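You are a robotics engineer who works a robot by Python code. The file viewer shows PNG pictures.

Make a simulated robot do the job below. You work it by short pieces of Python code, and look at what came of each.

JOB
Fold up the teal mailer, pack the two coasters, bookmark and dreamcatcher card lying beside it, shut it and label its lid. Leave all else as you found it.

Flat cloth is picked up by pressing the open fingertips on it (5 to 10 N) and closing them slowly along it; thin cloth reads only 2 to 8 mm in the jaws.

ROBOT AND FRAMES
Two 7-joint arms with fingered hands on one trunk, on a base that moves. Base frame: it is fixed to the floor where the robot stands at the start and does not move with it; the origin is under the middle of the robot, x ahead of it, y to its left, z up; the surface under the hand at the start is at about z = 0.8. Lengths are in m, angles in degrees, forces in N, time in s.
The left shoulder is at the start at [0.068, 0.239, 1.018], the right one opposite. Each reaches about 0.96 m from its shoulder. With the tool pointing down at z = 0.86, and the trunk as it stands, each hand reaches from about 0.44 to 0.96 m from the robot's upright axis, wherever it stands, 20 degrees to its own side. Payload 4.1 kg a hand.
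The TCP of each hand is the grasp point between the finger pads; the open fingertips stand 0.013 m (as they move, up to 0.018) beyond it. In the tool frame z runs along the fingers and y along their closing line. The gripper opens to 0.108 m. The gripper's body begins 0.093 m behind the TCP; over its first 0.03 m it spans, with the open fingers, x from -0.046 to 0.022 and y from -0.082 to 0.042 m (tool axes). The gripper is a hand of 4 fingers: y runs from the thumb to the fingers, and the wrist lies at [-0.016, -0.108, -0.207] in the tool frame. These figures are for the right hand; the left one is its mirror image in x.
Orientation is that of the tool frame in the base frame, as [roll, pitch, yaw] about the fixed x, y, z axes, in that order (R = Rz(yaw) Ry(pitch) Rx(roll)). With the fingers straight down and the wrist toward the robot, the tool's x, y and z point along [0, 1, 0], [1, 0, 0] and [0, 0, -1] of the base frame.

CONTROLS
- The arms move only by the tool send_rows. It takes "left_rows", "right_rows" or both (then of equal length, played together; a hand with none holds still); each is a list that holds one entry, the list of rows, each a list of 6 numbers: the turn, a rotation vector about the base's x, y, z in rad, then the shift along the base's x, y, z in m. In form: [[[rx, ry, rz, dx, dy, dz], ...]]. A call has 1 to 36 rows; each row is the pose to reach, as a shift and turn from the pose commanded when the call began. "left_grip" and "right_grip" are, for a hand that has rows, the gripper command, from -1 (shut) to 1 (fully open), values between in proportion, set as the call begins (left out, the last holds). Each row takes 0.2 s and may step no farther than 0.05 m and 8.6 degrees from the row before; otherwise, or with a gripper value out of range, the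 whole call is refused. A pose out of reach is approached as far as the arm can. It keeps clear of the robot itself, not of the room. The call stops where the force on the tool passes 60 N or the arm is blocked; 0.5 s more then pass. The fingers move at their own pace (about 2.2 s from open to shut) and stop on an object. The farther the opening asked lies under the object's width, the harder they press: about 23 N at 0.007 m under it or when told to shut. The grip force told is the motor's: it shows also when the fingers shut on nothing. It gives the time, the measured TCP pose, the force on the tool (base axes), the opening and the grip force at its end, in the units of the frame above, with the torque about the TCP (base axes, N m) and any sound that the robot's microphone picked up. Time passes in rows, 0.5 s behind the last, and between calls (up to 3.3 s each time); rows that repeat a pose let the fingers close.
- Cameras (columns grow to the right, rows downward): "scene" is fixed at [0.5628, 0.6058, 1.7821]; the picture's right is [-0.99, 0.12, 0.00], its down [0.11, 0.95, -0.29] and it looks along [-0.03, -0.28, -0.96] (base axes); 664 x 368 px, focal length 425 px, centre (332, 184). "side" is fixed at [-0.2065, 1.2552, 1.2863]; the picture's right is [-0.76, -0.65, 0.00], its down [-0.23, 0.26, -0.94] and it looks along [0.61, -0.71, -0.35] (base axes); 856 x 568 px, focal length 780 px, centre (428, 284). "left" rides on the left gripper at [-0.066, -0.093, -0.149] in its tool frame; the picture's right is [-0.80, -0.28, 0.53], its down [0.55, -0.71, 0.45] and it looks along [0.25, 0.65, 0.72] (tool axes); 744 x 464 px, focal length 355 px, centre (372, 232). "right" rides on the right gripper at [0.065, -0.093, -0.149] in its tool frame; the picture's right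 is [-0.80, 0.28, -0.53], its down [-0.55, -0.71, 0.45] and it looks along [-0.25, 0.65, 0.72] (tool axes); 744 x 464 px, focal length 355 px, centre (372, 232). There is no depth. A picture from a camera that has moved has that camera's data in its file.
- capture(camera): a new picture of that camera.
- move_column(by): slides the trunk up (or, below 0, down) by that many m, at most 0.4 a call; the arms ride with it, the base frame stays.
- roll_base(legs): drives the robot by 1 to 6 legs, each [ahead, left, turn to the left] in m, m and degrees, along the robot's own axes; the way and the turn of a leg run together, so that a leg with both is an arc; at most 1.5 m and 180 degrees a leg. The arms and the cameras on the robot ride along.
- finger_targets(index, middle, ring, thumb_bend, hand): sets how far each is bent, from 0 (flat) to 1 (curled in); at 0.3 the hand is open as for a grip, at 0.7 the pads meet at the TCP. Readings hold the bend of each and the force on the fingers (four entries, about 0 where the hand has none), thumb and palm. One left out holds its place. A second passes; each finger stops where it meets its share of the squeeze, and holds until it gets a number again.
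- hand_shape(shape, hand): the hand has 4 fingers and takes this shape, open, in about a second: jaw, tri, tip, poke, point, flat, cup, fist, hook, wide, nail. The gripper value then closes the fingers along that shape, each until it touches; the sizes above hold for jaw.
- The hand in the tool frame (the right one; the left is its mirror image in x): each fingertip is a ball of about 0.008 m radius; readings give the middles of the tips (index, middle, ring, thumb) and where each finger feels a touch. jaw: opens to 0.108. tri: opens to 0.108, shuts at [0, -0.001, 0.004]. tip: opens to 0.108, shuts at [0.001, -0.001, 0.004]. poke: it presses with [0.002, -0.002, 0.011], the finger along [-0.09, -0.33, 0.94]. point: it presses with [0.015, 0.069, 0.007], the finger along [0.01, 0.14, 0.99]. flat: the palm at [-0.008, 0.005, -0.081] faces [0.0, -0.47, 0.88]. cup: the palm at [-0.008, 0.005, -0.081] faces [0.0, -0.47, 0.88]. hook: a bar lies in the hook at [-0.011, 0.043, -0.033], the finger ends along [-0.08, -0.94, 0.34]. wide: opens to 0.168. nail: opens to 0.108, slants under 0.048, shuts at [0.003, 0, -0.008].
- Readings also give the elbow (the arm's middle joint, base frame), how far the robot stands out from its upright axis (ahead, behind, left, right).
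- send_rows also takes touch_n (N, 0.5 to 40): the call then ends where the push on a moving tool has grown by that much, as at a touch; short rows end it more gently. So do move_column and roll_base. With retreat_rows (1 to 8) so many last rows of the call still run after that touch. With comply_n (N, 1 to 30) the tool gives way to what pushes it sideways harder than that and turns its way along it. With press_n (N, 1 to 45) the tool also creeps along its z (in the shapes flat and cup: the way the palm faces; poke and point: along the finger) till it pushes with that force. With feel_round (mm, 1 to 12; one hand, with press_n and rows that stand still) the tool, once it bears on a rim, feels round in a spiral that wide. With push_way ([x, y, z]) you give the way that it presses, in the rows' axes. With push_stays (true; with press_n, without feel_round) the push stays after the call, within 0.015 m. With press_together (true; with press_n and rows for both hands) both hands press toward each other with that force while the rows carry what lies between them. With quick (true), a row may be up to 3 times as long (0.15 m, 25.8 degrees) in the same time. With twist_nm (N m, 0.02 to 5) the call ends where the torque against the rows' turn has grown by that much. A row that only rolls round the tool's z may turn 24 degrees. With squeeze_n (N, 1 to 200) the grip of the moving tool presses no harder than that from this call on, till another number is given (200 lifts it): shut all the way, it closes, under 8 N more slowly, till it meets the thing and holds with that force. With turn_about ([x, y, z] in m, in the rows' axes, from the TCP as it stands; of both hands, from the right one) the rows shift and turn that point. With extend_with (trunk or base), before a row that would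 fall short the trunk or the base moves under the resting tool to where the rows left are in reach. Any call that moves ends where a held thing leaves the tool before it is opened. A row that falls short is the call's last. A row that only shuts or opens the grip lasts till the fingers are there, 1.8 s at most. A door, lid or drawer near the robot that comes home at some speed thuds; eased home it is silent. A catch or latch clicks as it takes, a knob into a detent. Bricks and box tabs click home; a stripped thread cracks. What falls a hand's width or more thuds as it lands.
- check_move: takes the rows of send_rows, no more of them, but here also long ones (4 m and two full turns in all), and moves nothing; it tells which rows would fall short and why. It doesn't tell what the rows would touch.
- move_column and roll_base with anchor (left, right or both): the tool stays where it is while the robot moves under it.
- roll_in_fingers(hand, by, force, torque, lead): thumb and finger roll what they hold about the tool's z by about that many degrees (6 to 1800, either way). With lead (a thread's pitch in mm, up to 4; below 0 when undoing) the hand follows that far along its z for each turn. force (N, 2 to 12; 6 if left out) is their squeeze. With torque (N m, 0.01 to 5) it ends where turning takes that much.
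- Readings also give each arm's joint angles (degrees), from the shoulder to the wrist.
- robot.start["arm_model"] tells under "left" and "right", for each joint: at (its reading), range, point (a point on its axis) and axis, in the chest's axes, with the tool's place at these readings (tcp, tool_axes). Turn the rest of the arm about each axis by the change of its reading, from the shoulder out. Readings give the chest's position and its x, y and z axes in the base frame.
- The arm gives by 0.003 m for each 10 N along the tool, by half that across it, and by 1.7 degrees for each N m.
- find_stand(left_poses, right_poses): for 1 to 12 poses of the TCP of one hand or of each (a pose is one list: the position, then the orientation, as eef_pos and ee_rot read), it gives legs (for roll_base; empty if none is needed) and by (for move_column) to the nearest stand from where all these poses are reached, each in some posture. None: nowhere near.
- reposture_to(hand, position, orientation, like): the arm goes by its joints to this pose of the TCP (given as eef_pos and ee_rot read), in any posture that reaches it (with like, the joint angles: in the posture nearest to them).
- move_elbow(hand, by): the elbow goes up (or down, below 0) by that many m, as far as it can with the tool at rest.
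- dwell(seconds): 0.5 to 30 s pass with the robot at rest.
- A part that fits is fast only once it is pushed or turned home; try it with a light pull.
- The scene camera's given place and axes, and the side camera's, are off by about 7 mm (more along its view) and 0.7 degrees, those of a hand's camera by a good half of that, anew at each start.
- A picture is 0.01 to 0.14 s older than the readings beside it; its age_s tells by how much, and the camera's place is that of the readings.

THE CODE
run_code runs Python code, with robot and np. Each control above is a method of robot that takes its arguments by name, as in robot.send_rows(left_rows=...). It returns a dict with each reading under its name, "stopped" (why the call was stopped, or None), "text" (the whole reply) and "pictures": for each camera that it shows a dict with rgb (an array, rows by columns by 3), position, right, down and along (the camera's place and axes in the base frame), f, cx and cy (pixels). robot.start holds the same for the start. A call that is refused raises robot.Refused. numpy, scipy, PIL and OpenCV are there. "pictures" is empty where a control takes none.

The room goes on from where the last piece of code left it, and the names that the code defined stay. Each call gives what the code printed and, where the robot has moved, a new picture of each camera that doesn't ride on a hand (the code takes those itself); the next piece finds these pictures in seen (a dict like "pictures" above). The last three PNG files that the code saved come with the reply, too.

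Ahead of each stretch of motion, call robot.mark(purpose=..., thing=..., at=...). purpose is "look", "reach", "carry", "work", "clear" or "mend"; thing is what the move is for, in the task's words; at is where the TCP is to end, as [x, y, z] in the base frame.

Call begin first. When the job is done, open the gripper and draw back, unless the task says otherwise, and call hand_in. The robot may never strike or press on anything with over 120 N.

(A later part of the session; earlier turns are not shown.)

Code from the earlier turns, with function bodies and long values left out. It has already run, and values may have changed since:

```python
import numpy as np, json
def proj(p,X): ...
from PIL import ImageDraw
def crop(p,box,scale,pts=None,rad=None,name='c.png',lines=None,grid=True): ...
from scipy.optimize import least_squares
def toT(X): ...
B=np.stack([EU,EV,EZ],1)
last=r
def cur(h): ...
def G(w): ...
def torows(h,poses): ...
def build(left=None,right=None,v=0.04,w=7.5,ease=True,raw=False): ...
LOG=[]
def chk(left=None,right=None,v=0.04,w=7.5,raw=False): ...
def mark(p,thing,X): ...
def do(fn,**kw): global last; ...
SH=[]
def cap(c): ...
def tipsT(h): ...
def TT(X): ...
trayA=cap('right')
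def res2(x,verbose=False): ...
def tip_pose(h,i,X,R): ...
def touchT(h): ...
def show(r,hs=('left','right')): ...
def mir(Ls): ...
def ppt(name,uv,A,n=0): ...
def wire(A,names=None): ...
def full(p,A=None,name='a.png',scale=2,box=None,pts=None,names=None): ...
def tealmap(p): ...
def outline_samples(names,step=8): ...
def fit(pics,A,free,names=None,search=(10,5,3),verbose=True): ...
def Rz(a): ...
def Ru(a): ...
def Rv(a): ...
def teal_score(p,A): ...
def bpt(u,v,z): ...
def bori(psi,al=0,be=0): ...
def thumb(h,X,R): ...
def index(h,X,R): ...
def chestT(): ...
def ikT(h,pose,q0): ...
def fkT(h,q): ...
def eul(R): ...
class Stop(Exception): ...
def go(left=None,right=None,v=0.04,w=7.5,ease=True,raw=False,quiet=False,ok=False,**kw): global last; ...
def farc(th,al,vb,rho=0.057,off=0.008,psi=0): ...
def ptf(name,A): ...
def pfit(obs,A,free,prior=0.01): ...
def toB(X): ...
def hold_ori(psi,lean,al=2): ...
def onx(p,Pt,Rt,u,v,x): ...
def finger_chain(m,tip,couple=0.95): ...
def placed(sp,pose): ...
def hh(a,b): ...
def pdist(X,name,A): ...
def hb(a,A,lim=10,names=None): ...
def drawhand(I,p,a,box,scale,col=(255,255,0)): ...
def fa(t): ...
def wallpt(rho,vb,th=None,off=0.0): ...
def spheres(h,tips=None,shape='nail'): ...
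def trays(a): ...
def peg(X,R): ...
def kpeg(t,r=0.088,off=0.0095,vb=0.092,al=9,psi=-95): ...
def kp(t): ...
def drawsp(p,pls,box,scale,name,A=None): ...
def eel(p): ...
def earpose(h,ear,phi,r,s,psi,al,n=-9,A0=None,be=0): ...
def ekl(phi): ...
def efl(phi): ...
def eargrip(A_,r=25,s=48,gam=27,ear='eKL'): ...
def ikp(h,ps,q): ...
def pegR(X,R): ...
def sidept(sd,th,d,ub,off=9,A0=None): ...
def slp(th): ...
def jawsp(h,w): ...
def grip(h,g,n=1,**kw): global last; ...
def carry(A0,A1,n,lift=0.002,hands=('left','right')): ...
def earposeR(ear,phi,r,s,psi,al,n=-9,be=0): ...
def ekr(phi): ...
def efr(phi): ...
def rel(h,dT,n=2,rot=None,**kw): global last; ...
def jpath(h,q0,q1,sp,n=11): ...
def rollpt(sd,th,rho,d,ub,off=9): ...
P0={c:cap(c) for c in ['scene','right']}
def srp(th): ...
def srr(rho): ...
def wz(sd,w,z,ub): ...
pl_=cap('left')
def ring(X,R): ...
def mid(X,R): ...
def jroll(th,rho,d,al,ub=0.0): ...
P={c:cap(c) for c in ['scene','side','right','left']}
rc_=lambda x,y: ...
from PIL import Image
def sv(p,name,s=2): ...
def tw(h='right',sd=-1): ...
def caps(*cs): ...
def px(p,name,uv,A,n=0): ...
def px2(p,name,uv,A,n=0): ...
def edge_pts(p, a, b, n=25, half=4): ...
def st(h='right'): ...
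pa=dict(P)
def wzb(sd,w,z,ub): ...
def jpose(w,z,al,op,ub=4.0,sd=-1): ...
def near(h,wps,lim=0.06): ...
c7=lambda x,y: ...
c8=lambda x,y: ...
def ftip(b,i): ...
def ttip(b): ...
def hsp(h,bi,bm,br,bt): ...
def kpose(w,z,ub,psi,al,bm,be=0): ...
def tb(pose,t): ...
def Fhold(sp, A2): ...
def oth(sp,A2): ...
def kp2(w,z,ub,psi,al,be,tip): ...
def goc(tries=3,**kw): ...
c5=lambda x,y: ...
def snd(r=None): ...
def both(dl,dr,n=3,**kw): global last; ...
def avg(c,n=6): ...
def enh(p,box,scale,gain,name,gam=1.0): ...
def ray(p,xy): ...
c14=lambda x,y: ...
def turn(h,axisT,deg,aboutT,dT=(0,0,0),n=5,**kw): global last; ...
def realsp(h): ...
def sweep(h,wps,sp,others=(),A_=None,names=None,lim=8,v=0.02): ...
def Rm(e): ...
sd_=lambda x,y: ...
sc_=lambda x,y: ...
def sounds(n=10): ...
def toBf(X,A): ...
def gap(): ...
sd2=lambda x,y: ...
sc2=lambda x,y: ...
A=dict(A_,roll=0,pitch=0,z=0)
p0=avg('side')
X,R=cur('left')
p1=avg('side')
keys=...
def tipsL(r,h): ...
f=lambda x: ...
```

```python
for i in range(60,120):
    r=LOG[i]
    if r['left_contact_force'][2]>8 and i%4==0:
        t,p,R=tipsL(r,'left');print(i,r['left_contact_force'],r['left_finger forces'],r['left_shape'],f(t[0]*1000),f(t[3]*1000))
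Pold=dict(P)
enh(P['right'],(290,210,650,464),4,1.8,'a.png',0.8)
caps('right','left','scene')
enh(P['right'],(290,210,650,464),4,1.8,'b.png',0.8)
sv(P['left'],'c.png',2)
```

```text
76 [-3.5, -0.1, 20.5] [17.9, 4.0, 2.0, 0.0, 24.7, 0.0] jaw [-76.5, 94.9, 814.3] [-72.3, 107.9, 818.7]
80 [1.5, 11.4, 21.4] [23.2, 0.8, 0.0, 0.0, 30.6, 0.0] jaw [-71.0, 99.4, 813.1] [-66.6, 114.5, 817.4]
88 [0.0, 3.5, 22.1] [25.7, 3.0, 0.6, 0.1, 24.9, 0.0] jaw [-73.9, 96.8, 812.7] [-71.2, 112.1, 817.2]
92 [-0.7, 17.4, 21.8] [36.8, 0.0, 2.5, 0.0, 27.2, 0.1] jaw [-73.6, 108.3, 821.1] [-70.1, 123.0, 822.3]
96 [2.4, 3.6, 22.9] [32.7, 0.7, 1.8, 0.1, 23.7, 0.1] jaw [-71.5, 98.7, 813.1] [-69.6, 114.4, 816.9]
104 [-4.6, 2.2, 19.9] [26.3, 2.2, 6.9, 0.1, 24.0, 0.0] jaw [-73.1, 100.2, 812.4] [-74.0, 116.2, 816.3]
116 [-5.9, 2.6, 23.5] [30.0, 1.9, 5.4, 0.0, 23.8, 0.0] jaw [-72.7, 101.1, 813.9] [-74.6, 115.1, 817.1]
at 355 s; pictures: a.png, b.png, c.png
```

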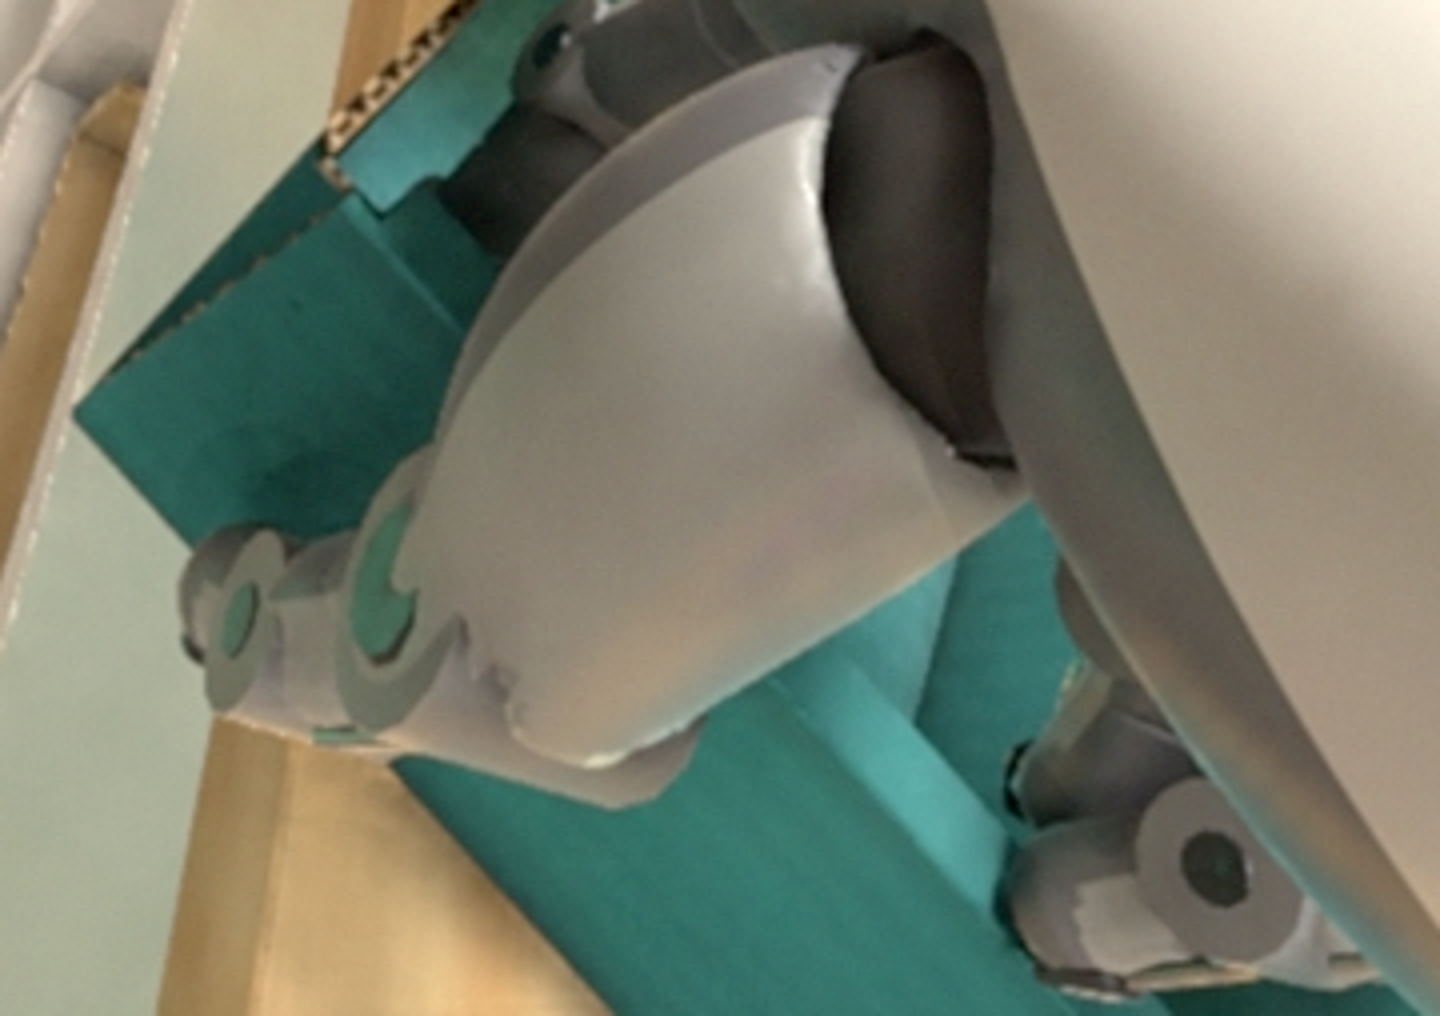

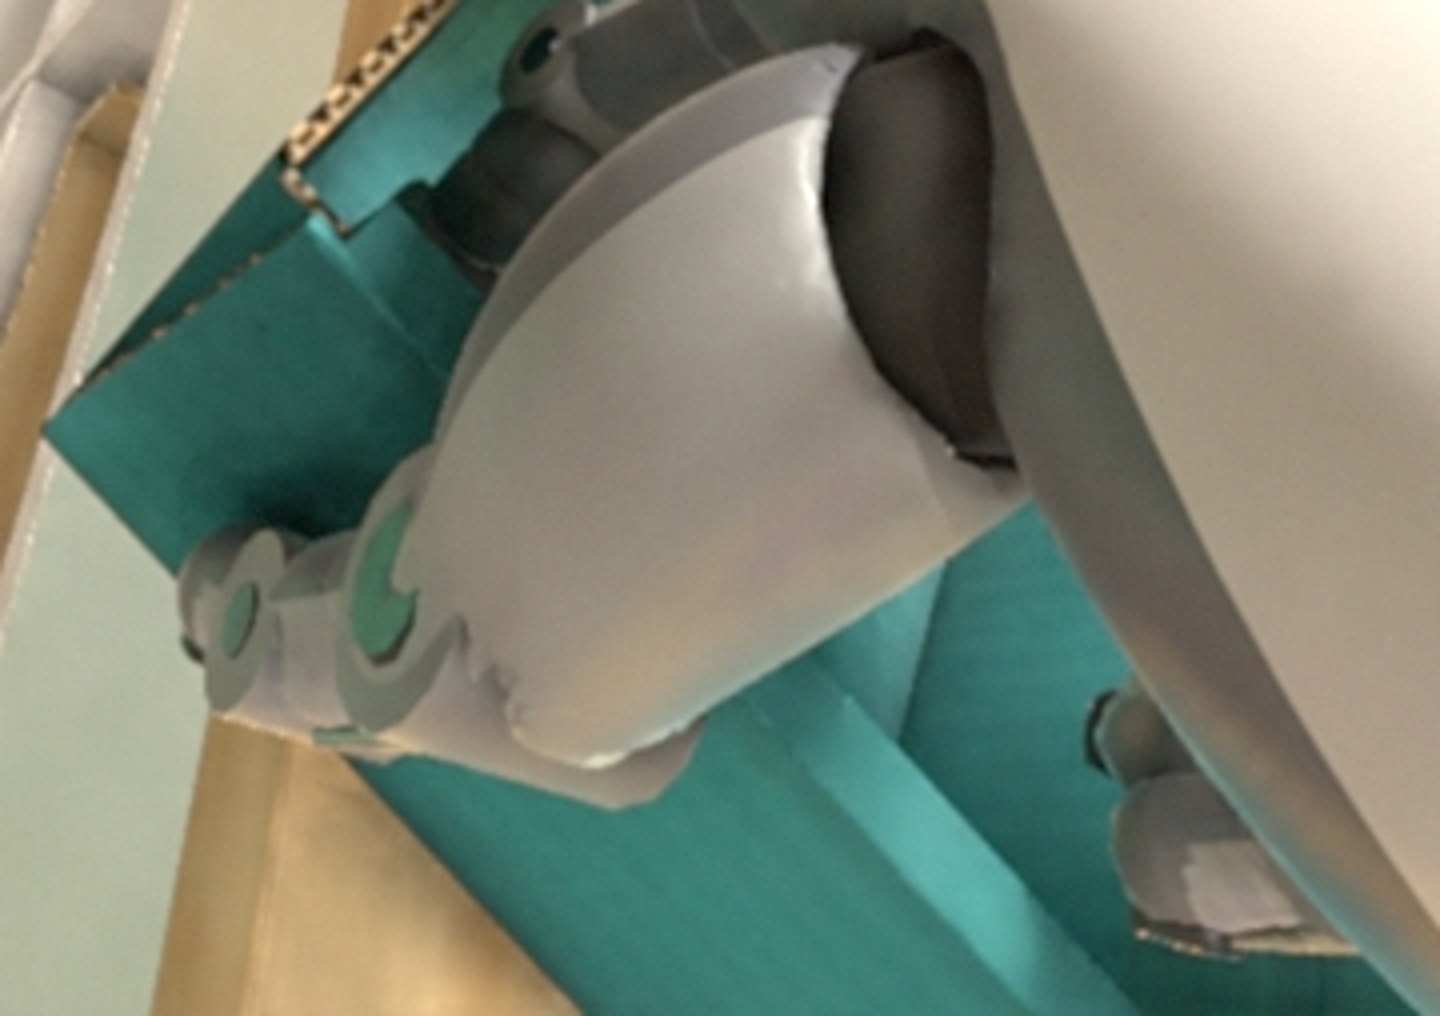

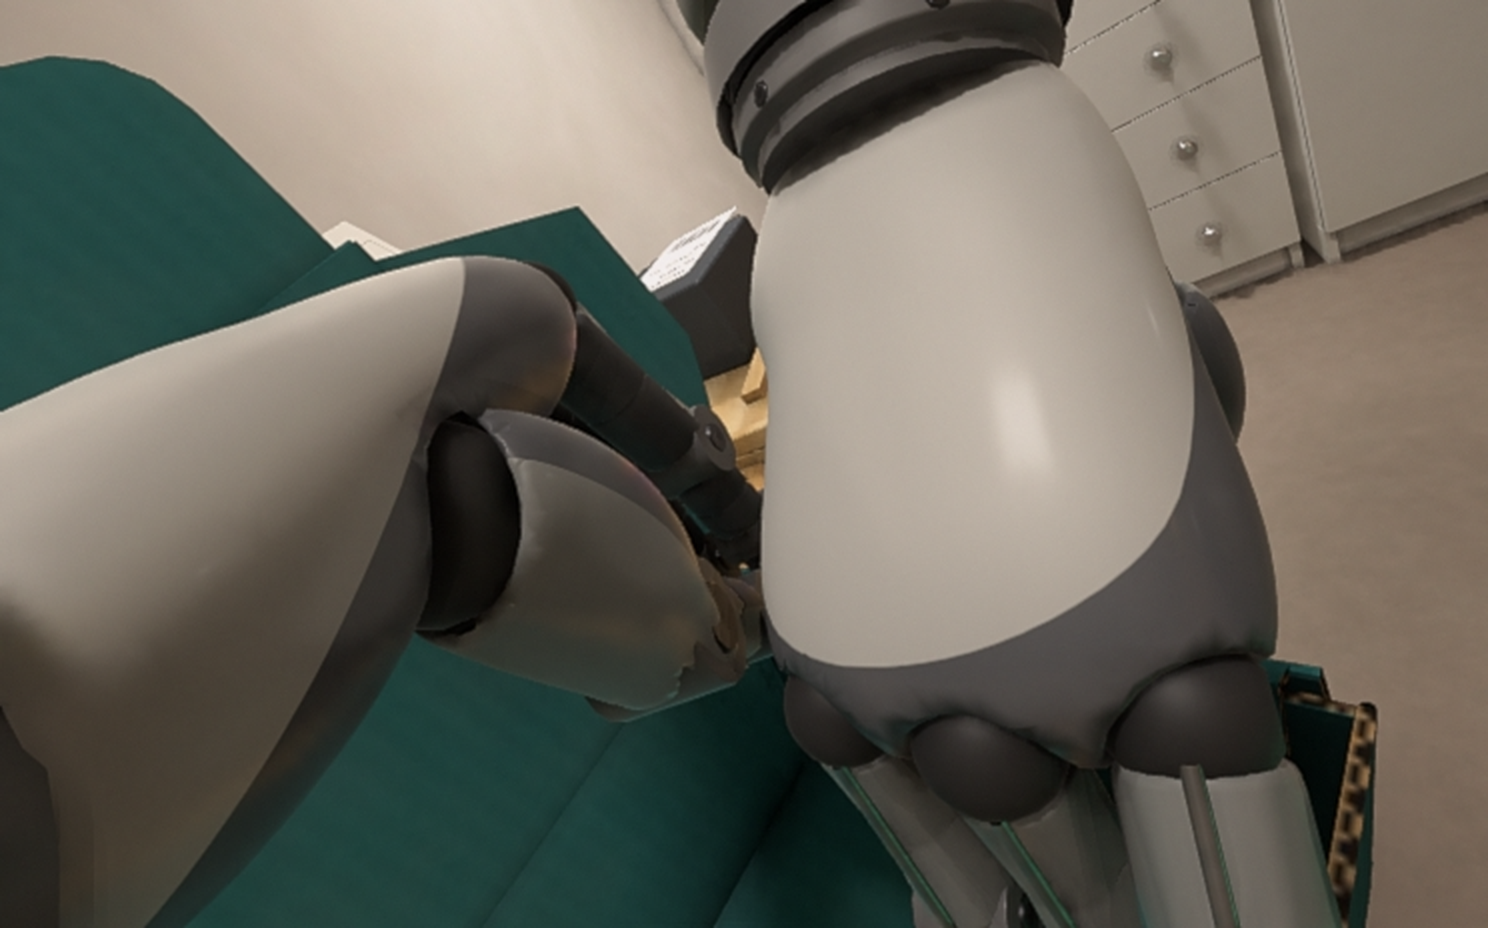

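```python
print(type(SH), len(SH), [ (k if isinstance(SH,dict) else i) for i,k in enumerate(SH)])
ps=avg('scene',10)
im=np.clip(ps['rgb'][20:225,60:245],0,255).astype(np.uint8)
I=Image.fromarray(im).resize((185*7,205*7),Image.LANCZOS).rotate(-90-14,expand=True,resample=Image.BICUBIC);I.save('a.png')
ps2=avg('side',10);enh(ps2,(255,100,405,290),8,1.0,'b.png')
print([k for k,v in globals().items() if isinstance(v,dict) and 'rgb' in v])
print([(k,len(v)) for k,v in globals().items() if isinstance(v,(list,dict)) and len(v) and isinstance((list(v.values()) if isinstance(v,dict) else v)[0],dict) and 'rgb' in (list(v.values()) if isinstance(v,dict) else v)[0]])
```

```text
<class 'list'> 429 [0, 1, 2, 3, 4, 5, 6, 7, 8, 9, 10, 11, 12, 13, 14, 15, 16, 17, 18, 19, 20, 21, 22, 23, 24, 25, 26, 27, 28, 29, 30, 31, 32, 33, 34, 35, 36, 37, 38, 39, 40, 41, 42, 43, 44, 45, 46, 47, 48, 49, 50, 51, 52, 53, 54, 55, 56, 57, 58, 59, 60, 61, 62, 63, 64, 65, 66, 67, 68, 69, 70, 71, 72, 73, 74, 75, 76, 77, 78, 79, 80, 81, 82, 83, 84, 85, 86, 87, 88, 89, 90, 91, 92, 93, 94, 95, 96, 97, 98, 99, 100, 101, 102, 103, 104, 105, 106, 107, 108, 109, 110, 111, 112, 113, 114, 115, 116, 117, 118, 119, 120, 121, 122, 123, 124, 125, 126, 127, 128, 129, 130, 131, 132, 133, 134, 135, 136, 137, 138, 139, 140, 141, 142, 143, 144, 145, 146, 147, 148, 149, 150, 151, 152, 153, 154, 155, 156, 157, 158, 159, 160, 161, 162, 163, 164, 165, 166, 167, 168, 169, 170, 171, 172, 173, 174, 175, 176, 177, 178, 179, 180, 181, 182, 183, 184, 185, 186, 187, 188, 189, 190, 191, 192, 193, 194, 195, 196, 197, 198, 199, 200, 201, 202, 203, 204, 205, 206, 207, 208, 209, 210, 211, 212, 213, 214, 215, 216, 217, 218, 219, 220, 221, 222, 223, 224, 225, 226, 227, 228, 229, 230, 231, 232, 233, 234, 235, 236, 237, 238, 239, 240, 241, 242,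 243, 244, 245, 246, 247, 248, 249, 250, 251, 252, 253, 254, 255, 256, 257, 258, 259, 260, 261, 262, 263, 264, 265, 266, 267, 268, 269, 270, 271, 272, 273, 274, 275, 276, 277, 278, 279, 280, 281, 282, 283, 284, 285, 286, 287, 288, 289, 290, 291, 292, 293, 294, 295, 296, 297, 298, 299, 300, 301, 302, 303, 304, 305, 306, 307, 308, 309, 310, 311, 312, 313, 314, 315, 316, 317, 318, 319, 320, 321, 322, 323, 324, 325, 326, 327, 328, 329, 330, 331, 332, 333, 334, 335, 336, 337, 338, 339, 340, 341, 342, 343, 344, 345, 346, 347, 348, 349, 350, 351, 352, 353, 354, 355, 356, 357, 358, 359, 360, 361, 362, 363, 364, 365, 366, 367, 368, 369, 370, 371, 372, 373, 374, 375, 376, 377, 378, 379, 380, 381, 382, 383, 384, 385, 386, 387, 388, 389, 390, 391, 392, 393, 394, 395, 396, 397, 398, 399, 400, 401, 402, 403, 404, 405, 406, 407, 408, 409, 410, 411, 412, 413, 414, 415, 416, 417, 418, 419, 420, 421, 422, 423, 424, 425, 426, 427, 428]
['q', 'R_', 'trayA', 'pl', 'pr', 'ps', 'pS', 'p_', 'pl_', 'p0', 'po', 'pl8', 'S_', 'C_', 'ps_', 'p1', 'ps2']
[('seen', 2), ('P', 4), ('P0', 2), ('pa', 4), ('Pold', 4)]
at 355 s; pictures: a.png, b.png
```

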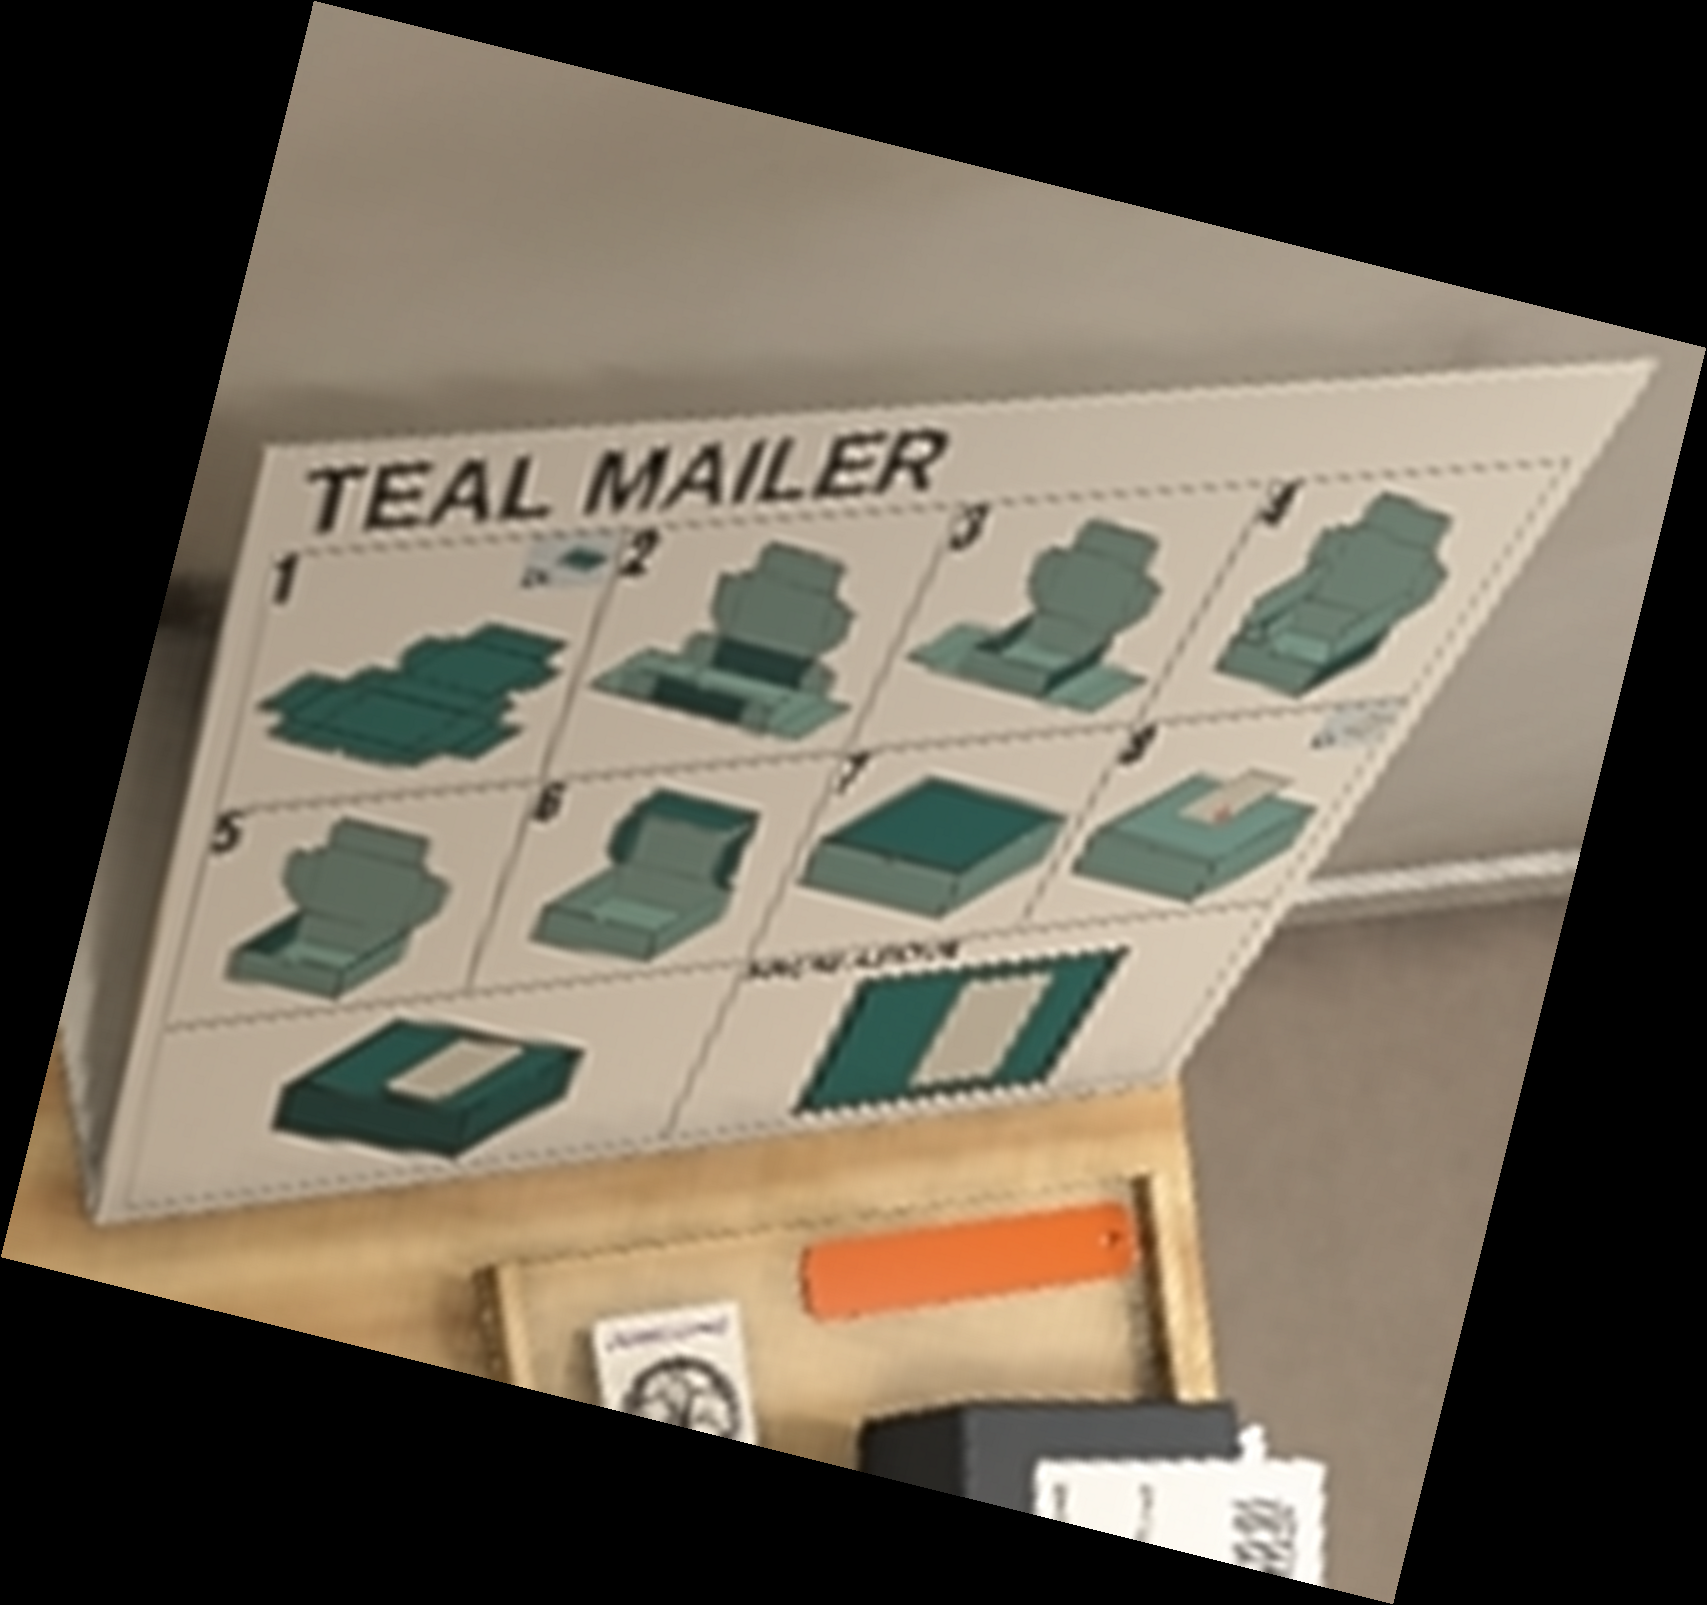

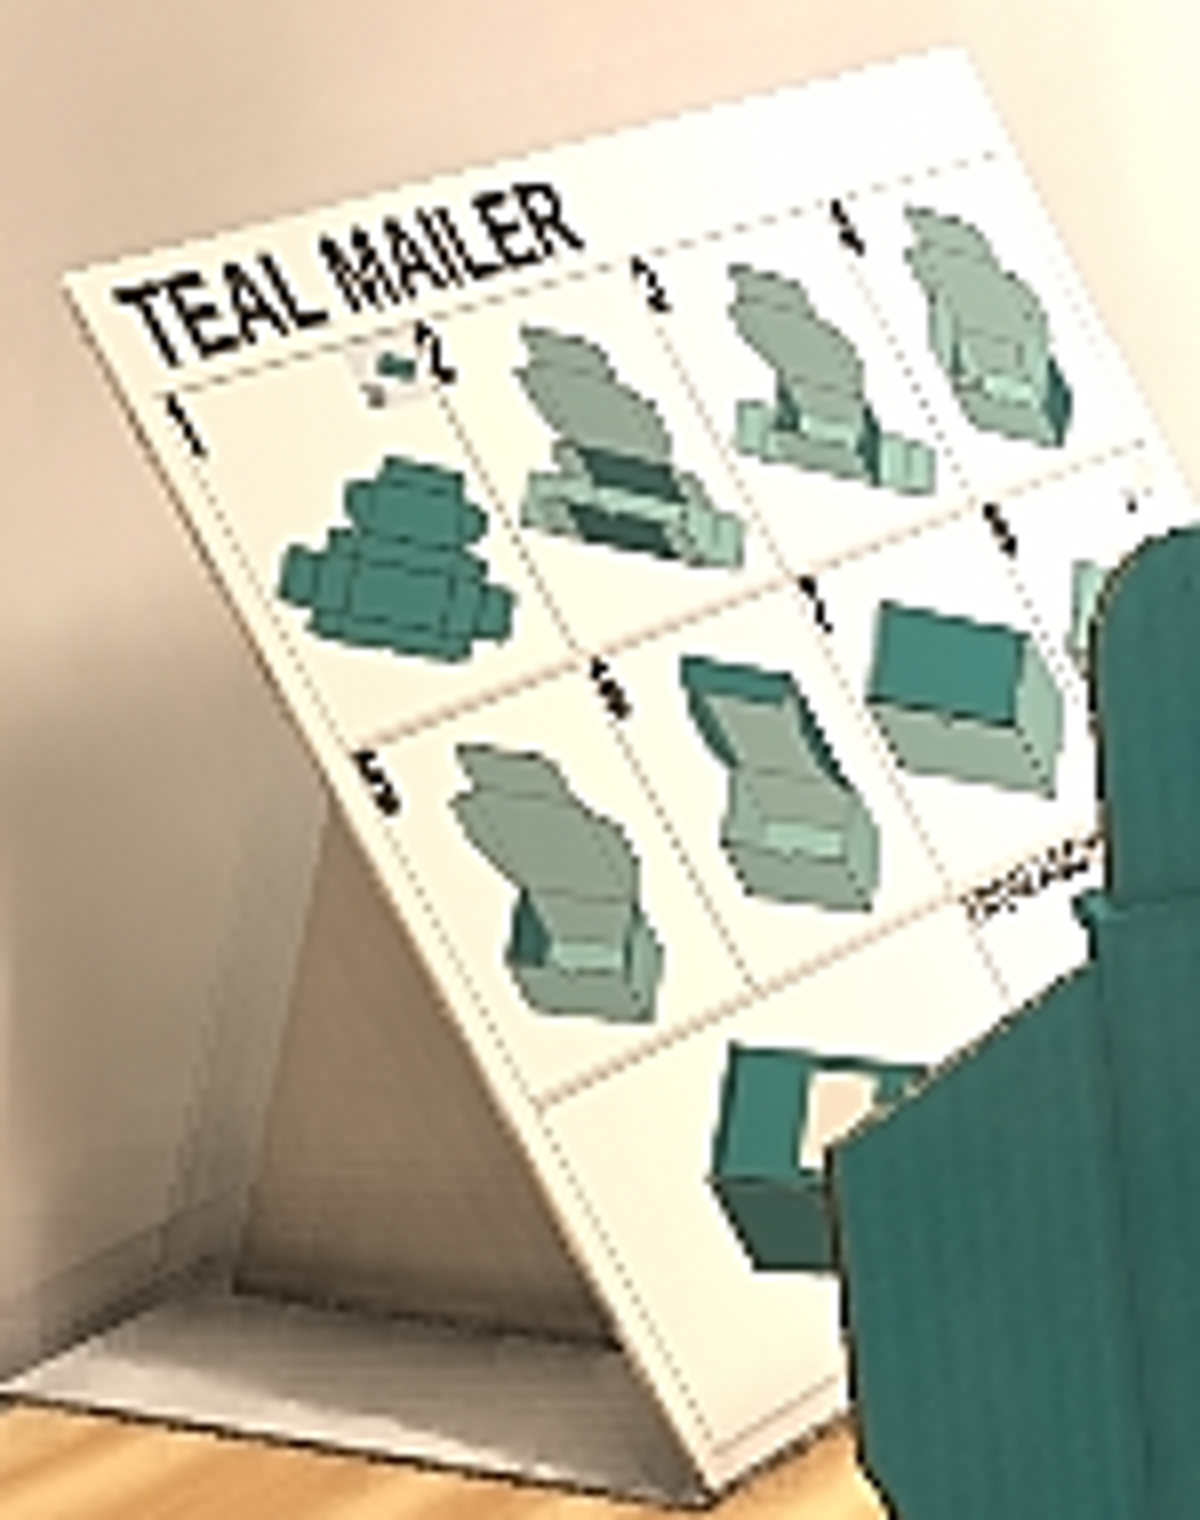

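```python
c={k:globals()[k] for k in ['q','R_','trayA','pl','pr','pS','p_','pl_','po','pl8','S_','C_','ps_']}
for k,v in pa.items(): c['pa'+str(k)]=v
for k,v in P0.items(): c['P0'+str(k)]=v
W=Image.new('RGB',(420*5,280*4))
for i,(k,v) in enumerate(c.items()):
    I=Image.fromarray(np.clip(v['rgb'],0,255).astype(np.uint8)).resize((420,280));ImageDraw.Draw(I).text((5,5),k,fill=(255,0,0));W.paste(I,(420*(i%5),280*(i//5)))
W.save('a.png')
import os;print(os.listdir('.'))
```

```text
['now.json', '.link', 'left0.png', 'r.png', '.new', 'a.png', 'card_scene.png', 'side_card.png', 'side_tab.png', '.mark', 'c.png', 's.png', '.shown', 'top_left.png', 'd.png', 'right0.png', 'l.png', 'scene0.png', 'printed.txt', 'top_side.png', 'pics', 'top_scene.png', 'b.png']
at 355 s; pictures: none, as the robot has not moved
```

View /a.png

```text
The path /a.png does not exist. Please provide a valid path.
```

```python
W.save('b.png');print(os.getcwd())
```

```text
/workdir/runs/start0
at 355 s; pictures: none, as the robot has not moved
```

View /workdir/runs/start0/b.png

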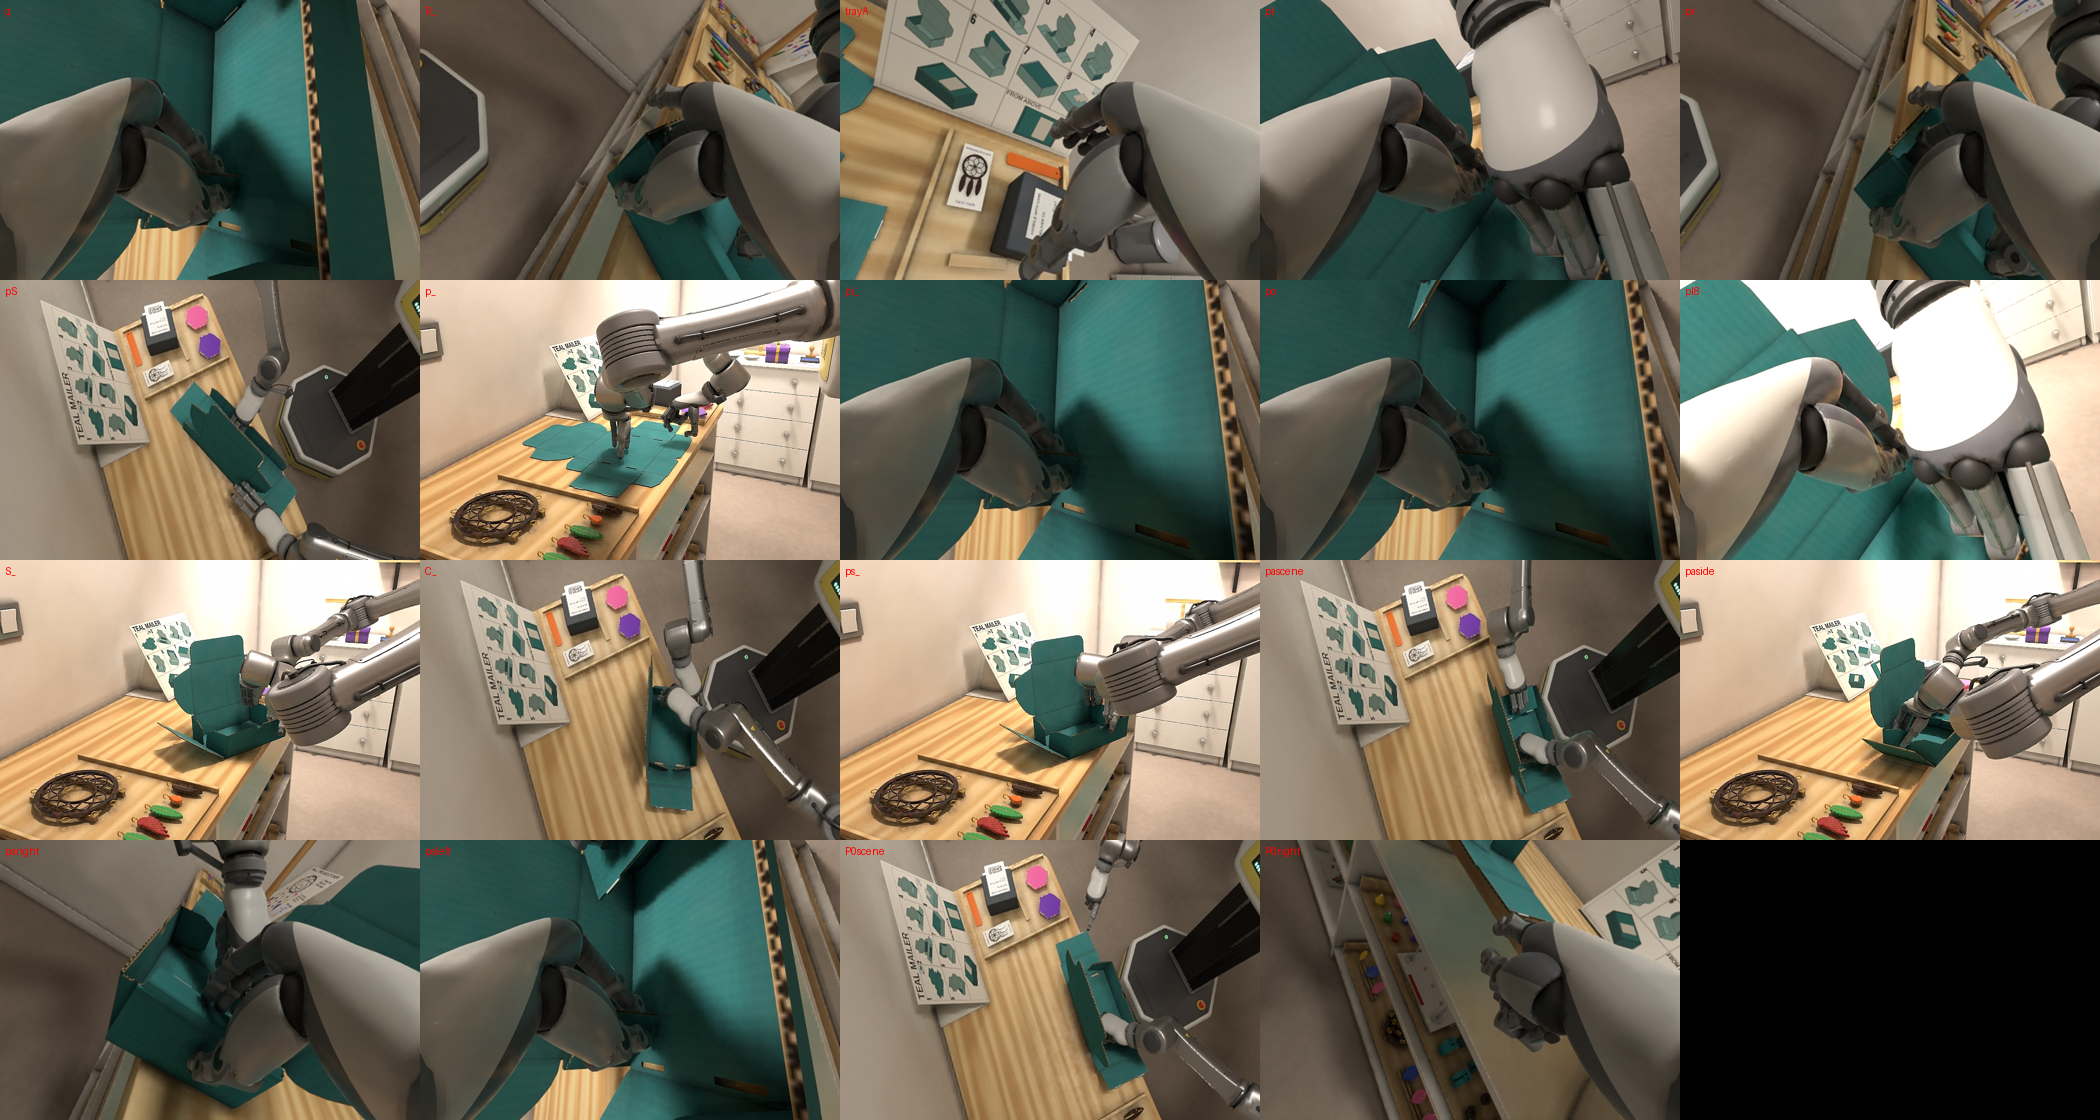

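```python
enh(trayA,(20,350,120,440),10,1.3,'a.png')
enh(pl_,(370,350,660,464),5,2.5,'b.png',0.8)
enh(Pold['right'],(530,80,640,190),9,1.5,'c.png')
```

```text
at 355 s; pictures: a.png, b.png, c.png
```

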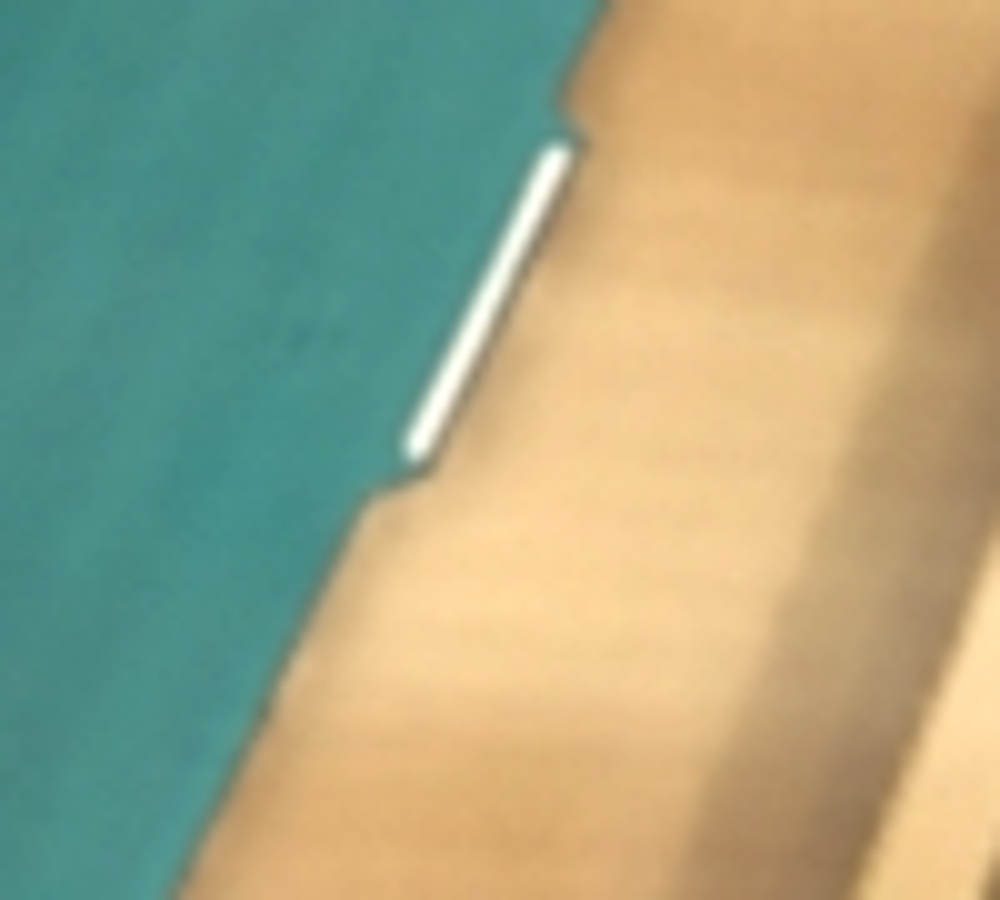

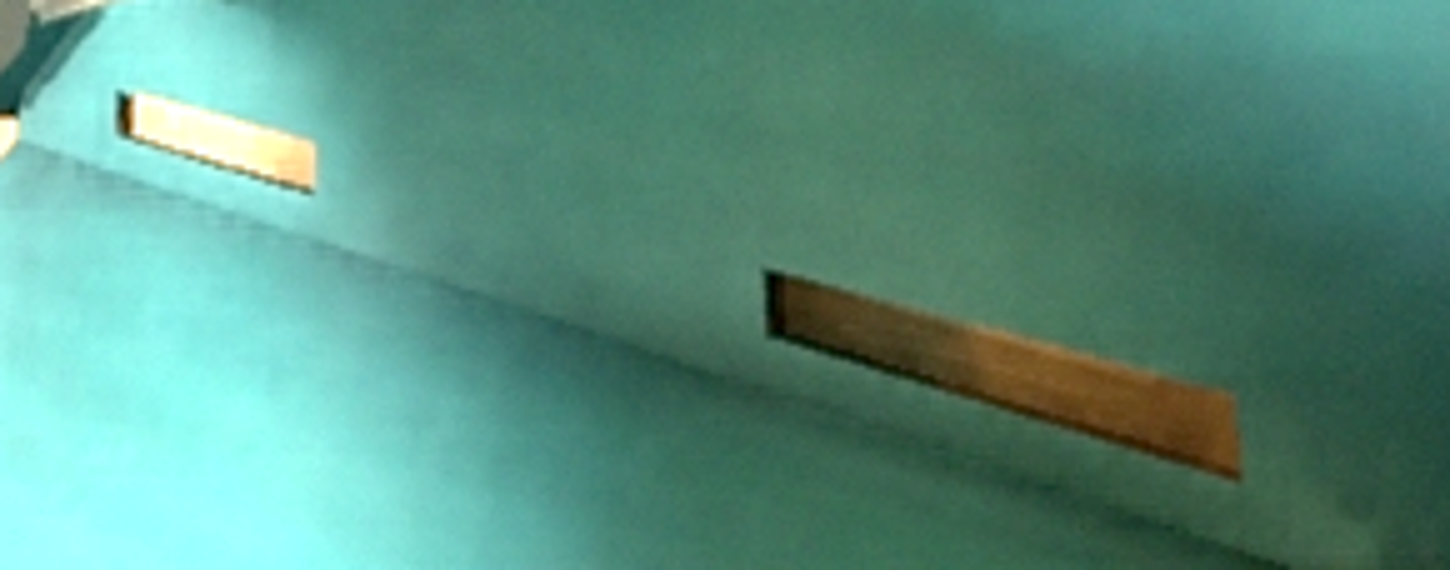

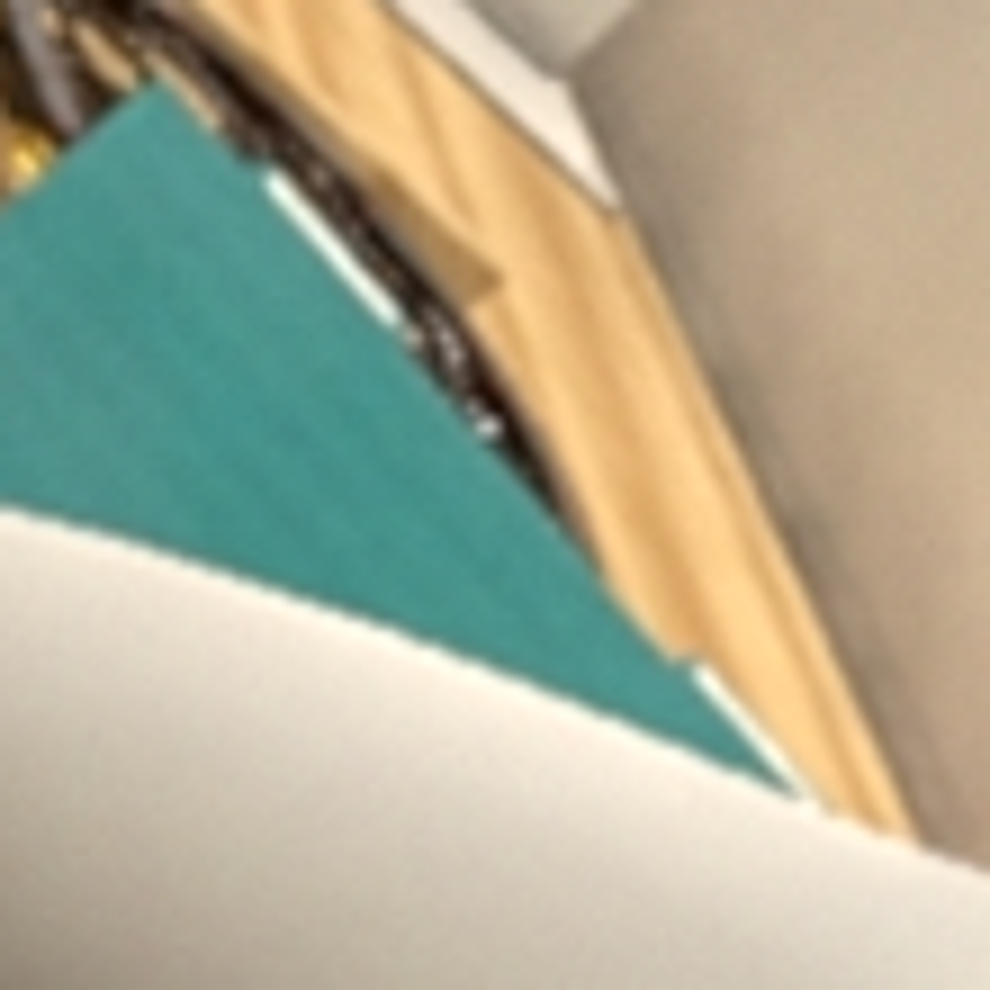

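```python
def linefit(p,A0,pts,lines,free,prior=0.01):
    # pts: (panel,uv,n,px) ; lines: (panel,uv0,uv1,n,px)
    sc=np.array([0.001 if k in('u','v','z') else 1 for k in free])
    def mk_(z):
        A2=dict(A0);A2.update({k:float(A0.get(k,0)+z[i]*sc[i]) for i,k in enumerate(free)});return A2
    def rs(z):
        A2=mk_(z);r=[]
        for o in pts:
            pp=o[4] if len(o)>4 else p
            r+=list(proj(pp,TT(ppt(o[0],o[1],A2,o[2])))-o[3])
        for o in lines:
            pp=o[5] if len(o)>5 else p
            a_=proj(pp,TT(ppt(o[0],o[1],A2,o[3])));b_=proj(pp,TT(ppt(o[0],o[2],A2,o[3])));d=(b_-a_)/np.linalg.norm(b_-a_)
            e=np.array(o[4])-a_;r.append(e[0]*d[1]-e[1]*d[0])
        return np.r_[r,z*prior]
    so=least_squares(rs,np.zeros(len(free)),loss='soft_l1');A2=mk_(so.x)
    print({k:round(A2[k]/s,1) for k,s in zip(free,sc)},'res',np.round(so.fun[:-len(free)],1));return A2
cq=lambda x,y:np.array([290+x/4,210+y/4])
res={}
for nm,p,pp,ll in (('a',Pold['right'],[(75,410),(345,197)],[(395,760),(610,1016),(770,682),(1010,935)]),('b',P['right'],[(43,430),(308,220)],[(345,755),(585,1016),(740,695),(1035,1016)])):
    pts=[('oR',(-74,-113),-1.5,cq(*pp[0])),('oR',(-74,-183),-1.5,cq(*pp[1]))]
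    ln=[('oR',(-74,-113),(30,-113),-1.5,cq(*x)) for x in ll[:2]]+[('oR',(-74,-183),(30,-183),-1.5,cq(*x)) for x in ll[2:]]
    A2=linefit(p,A,pts,ln,['u','v','a','oR','z'],0.05);res[nm]=A2
    Ls=[]
    for t_ in (45,60,75,90,105):
        Ls.append(TT(ppt('tR',[(-70.5,-183),(-70.5,-190),(30,-190)],dict(A2,tR=t_),-1.5)))
    q_=dict(p);q_['rgb']=np.clip((p['rgb']*1.8/255)**0.8*255,0,255)
    I1=crop(q_,(355,225,425,305),9,name=None,lines=Ls);I2=crop(q_,(465,355,585,464),7,name=None,lines=Ls)
    W=Image.new('RGB',(630+840,770));W.paste(I1,(0,0));W.paste(I2,(630,0));W.save(nm+'.png')
t,p_,R=tipsL(LOG[161],'left');print(toBf(t[0],res['a']))
```

```text
{'u': np.float64(-83.5), 'v': np.float64(21.2), 'a': np.float64(-27.5), 'oR': np.float64(95.2), 'z': np.float64(-19.1)} res [-0.6 -0.5  0.5  0.3  1.3 -1.5 -1.2  1.6]
{'u': np.float64(-87.5), 'v': np.float64(20.1), 'a': np.float64(-26.4), 'oR': np.float64(94.9), 'z': np.float64(-21.8)} res [-0.5 -0.5  0.3  0.4  0.2 -0.2 -0.2  0.2]
[30.1 -7.7 96.2]
at 355 s; pictures: a.png, b.png
```

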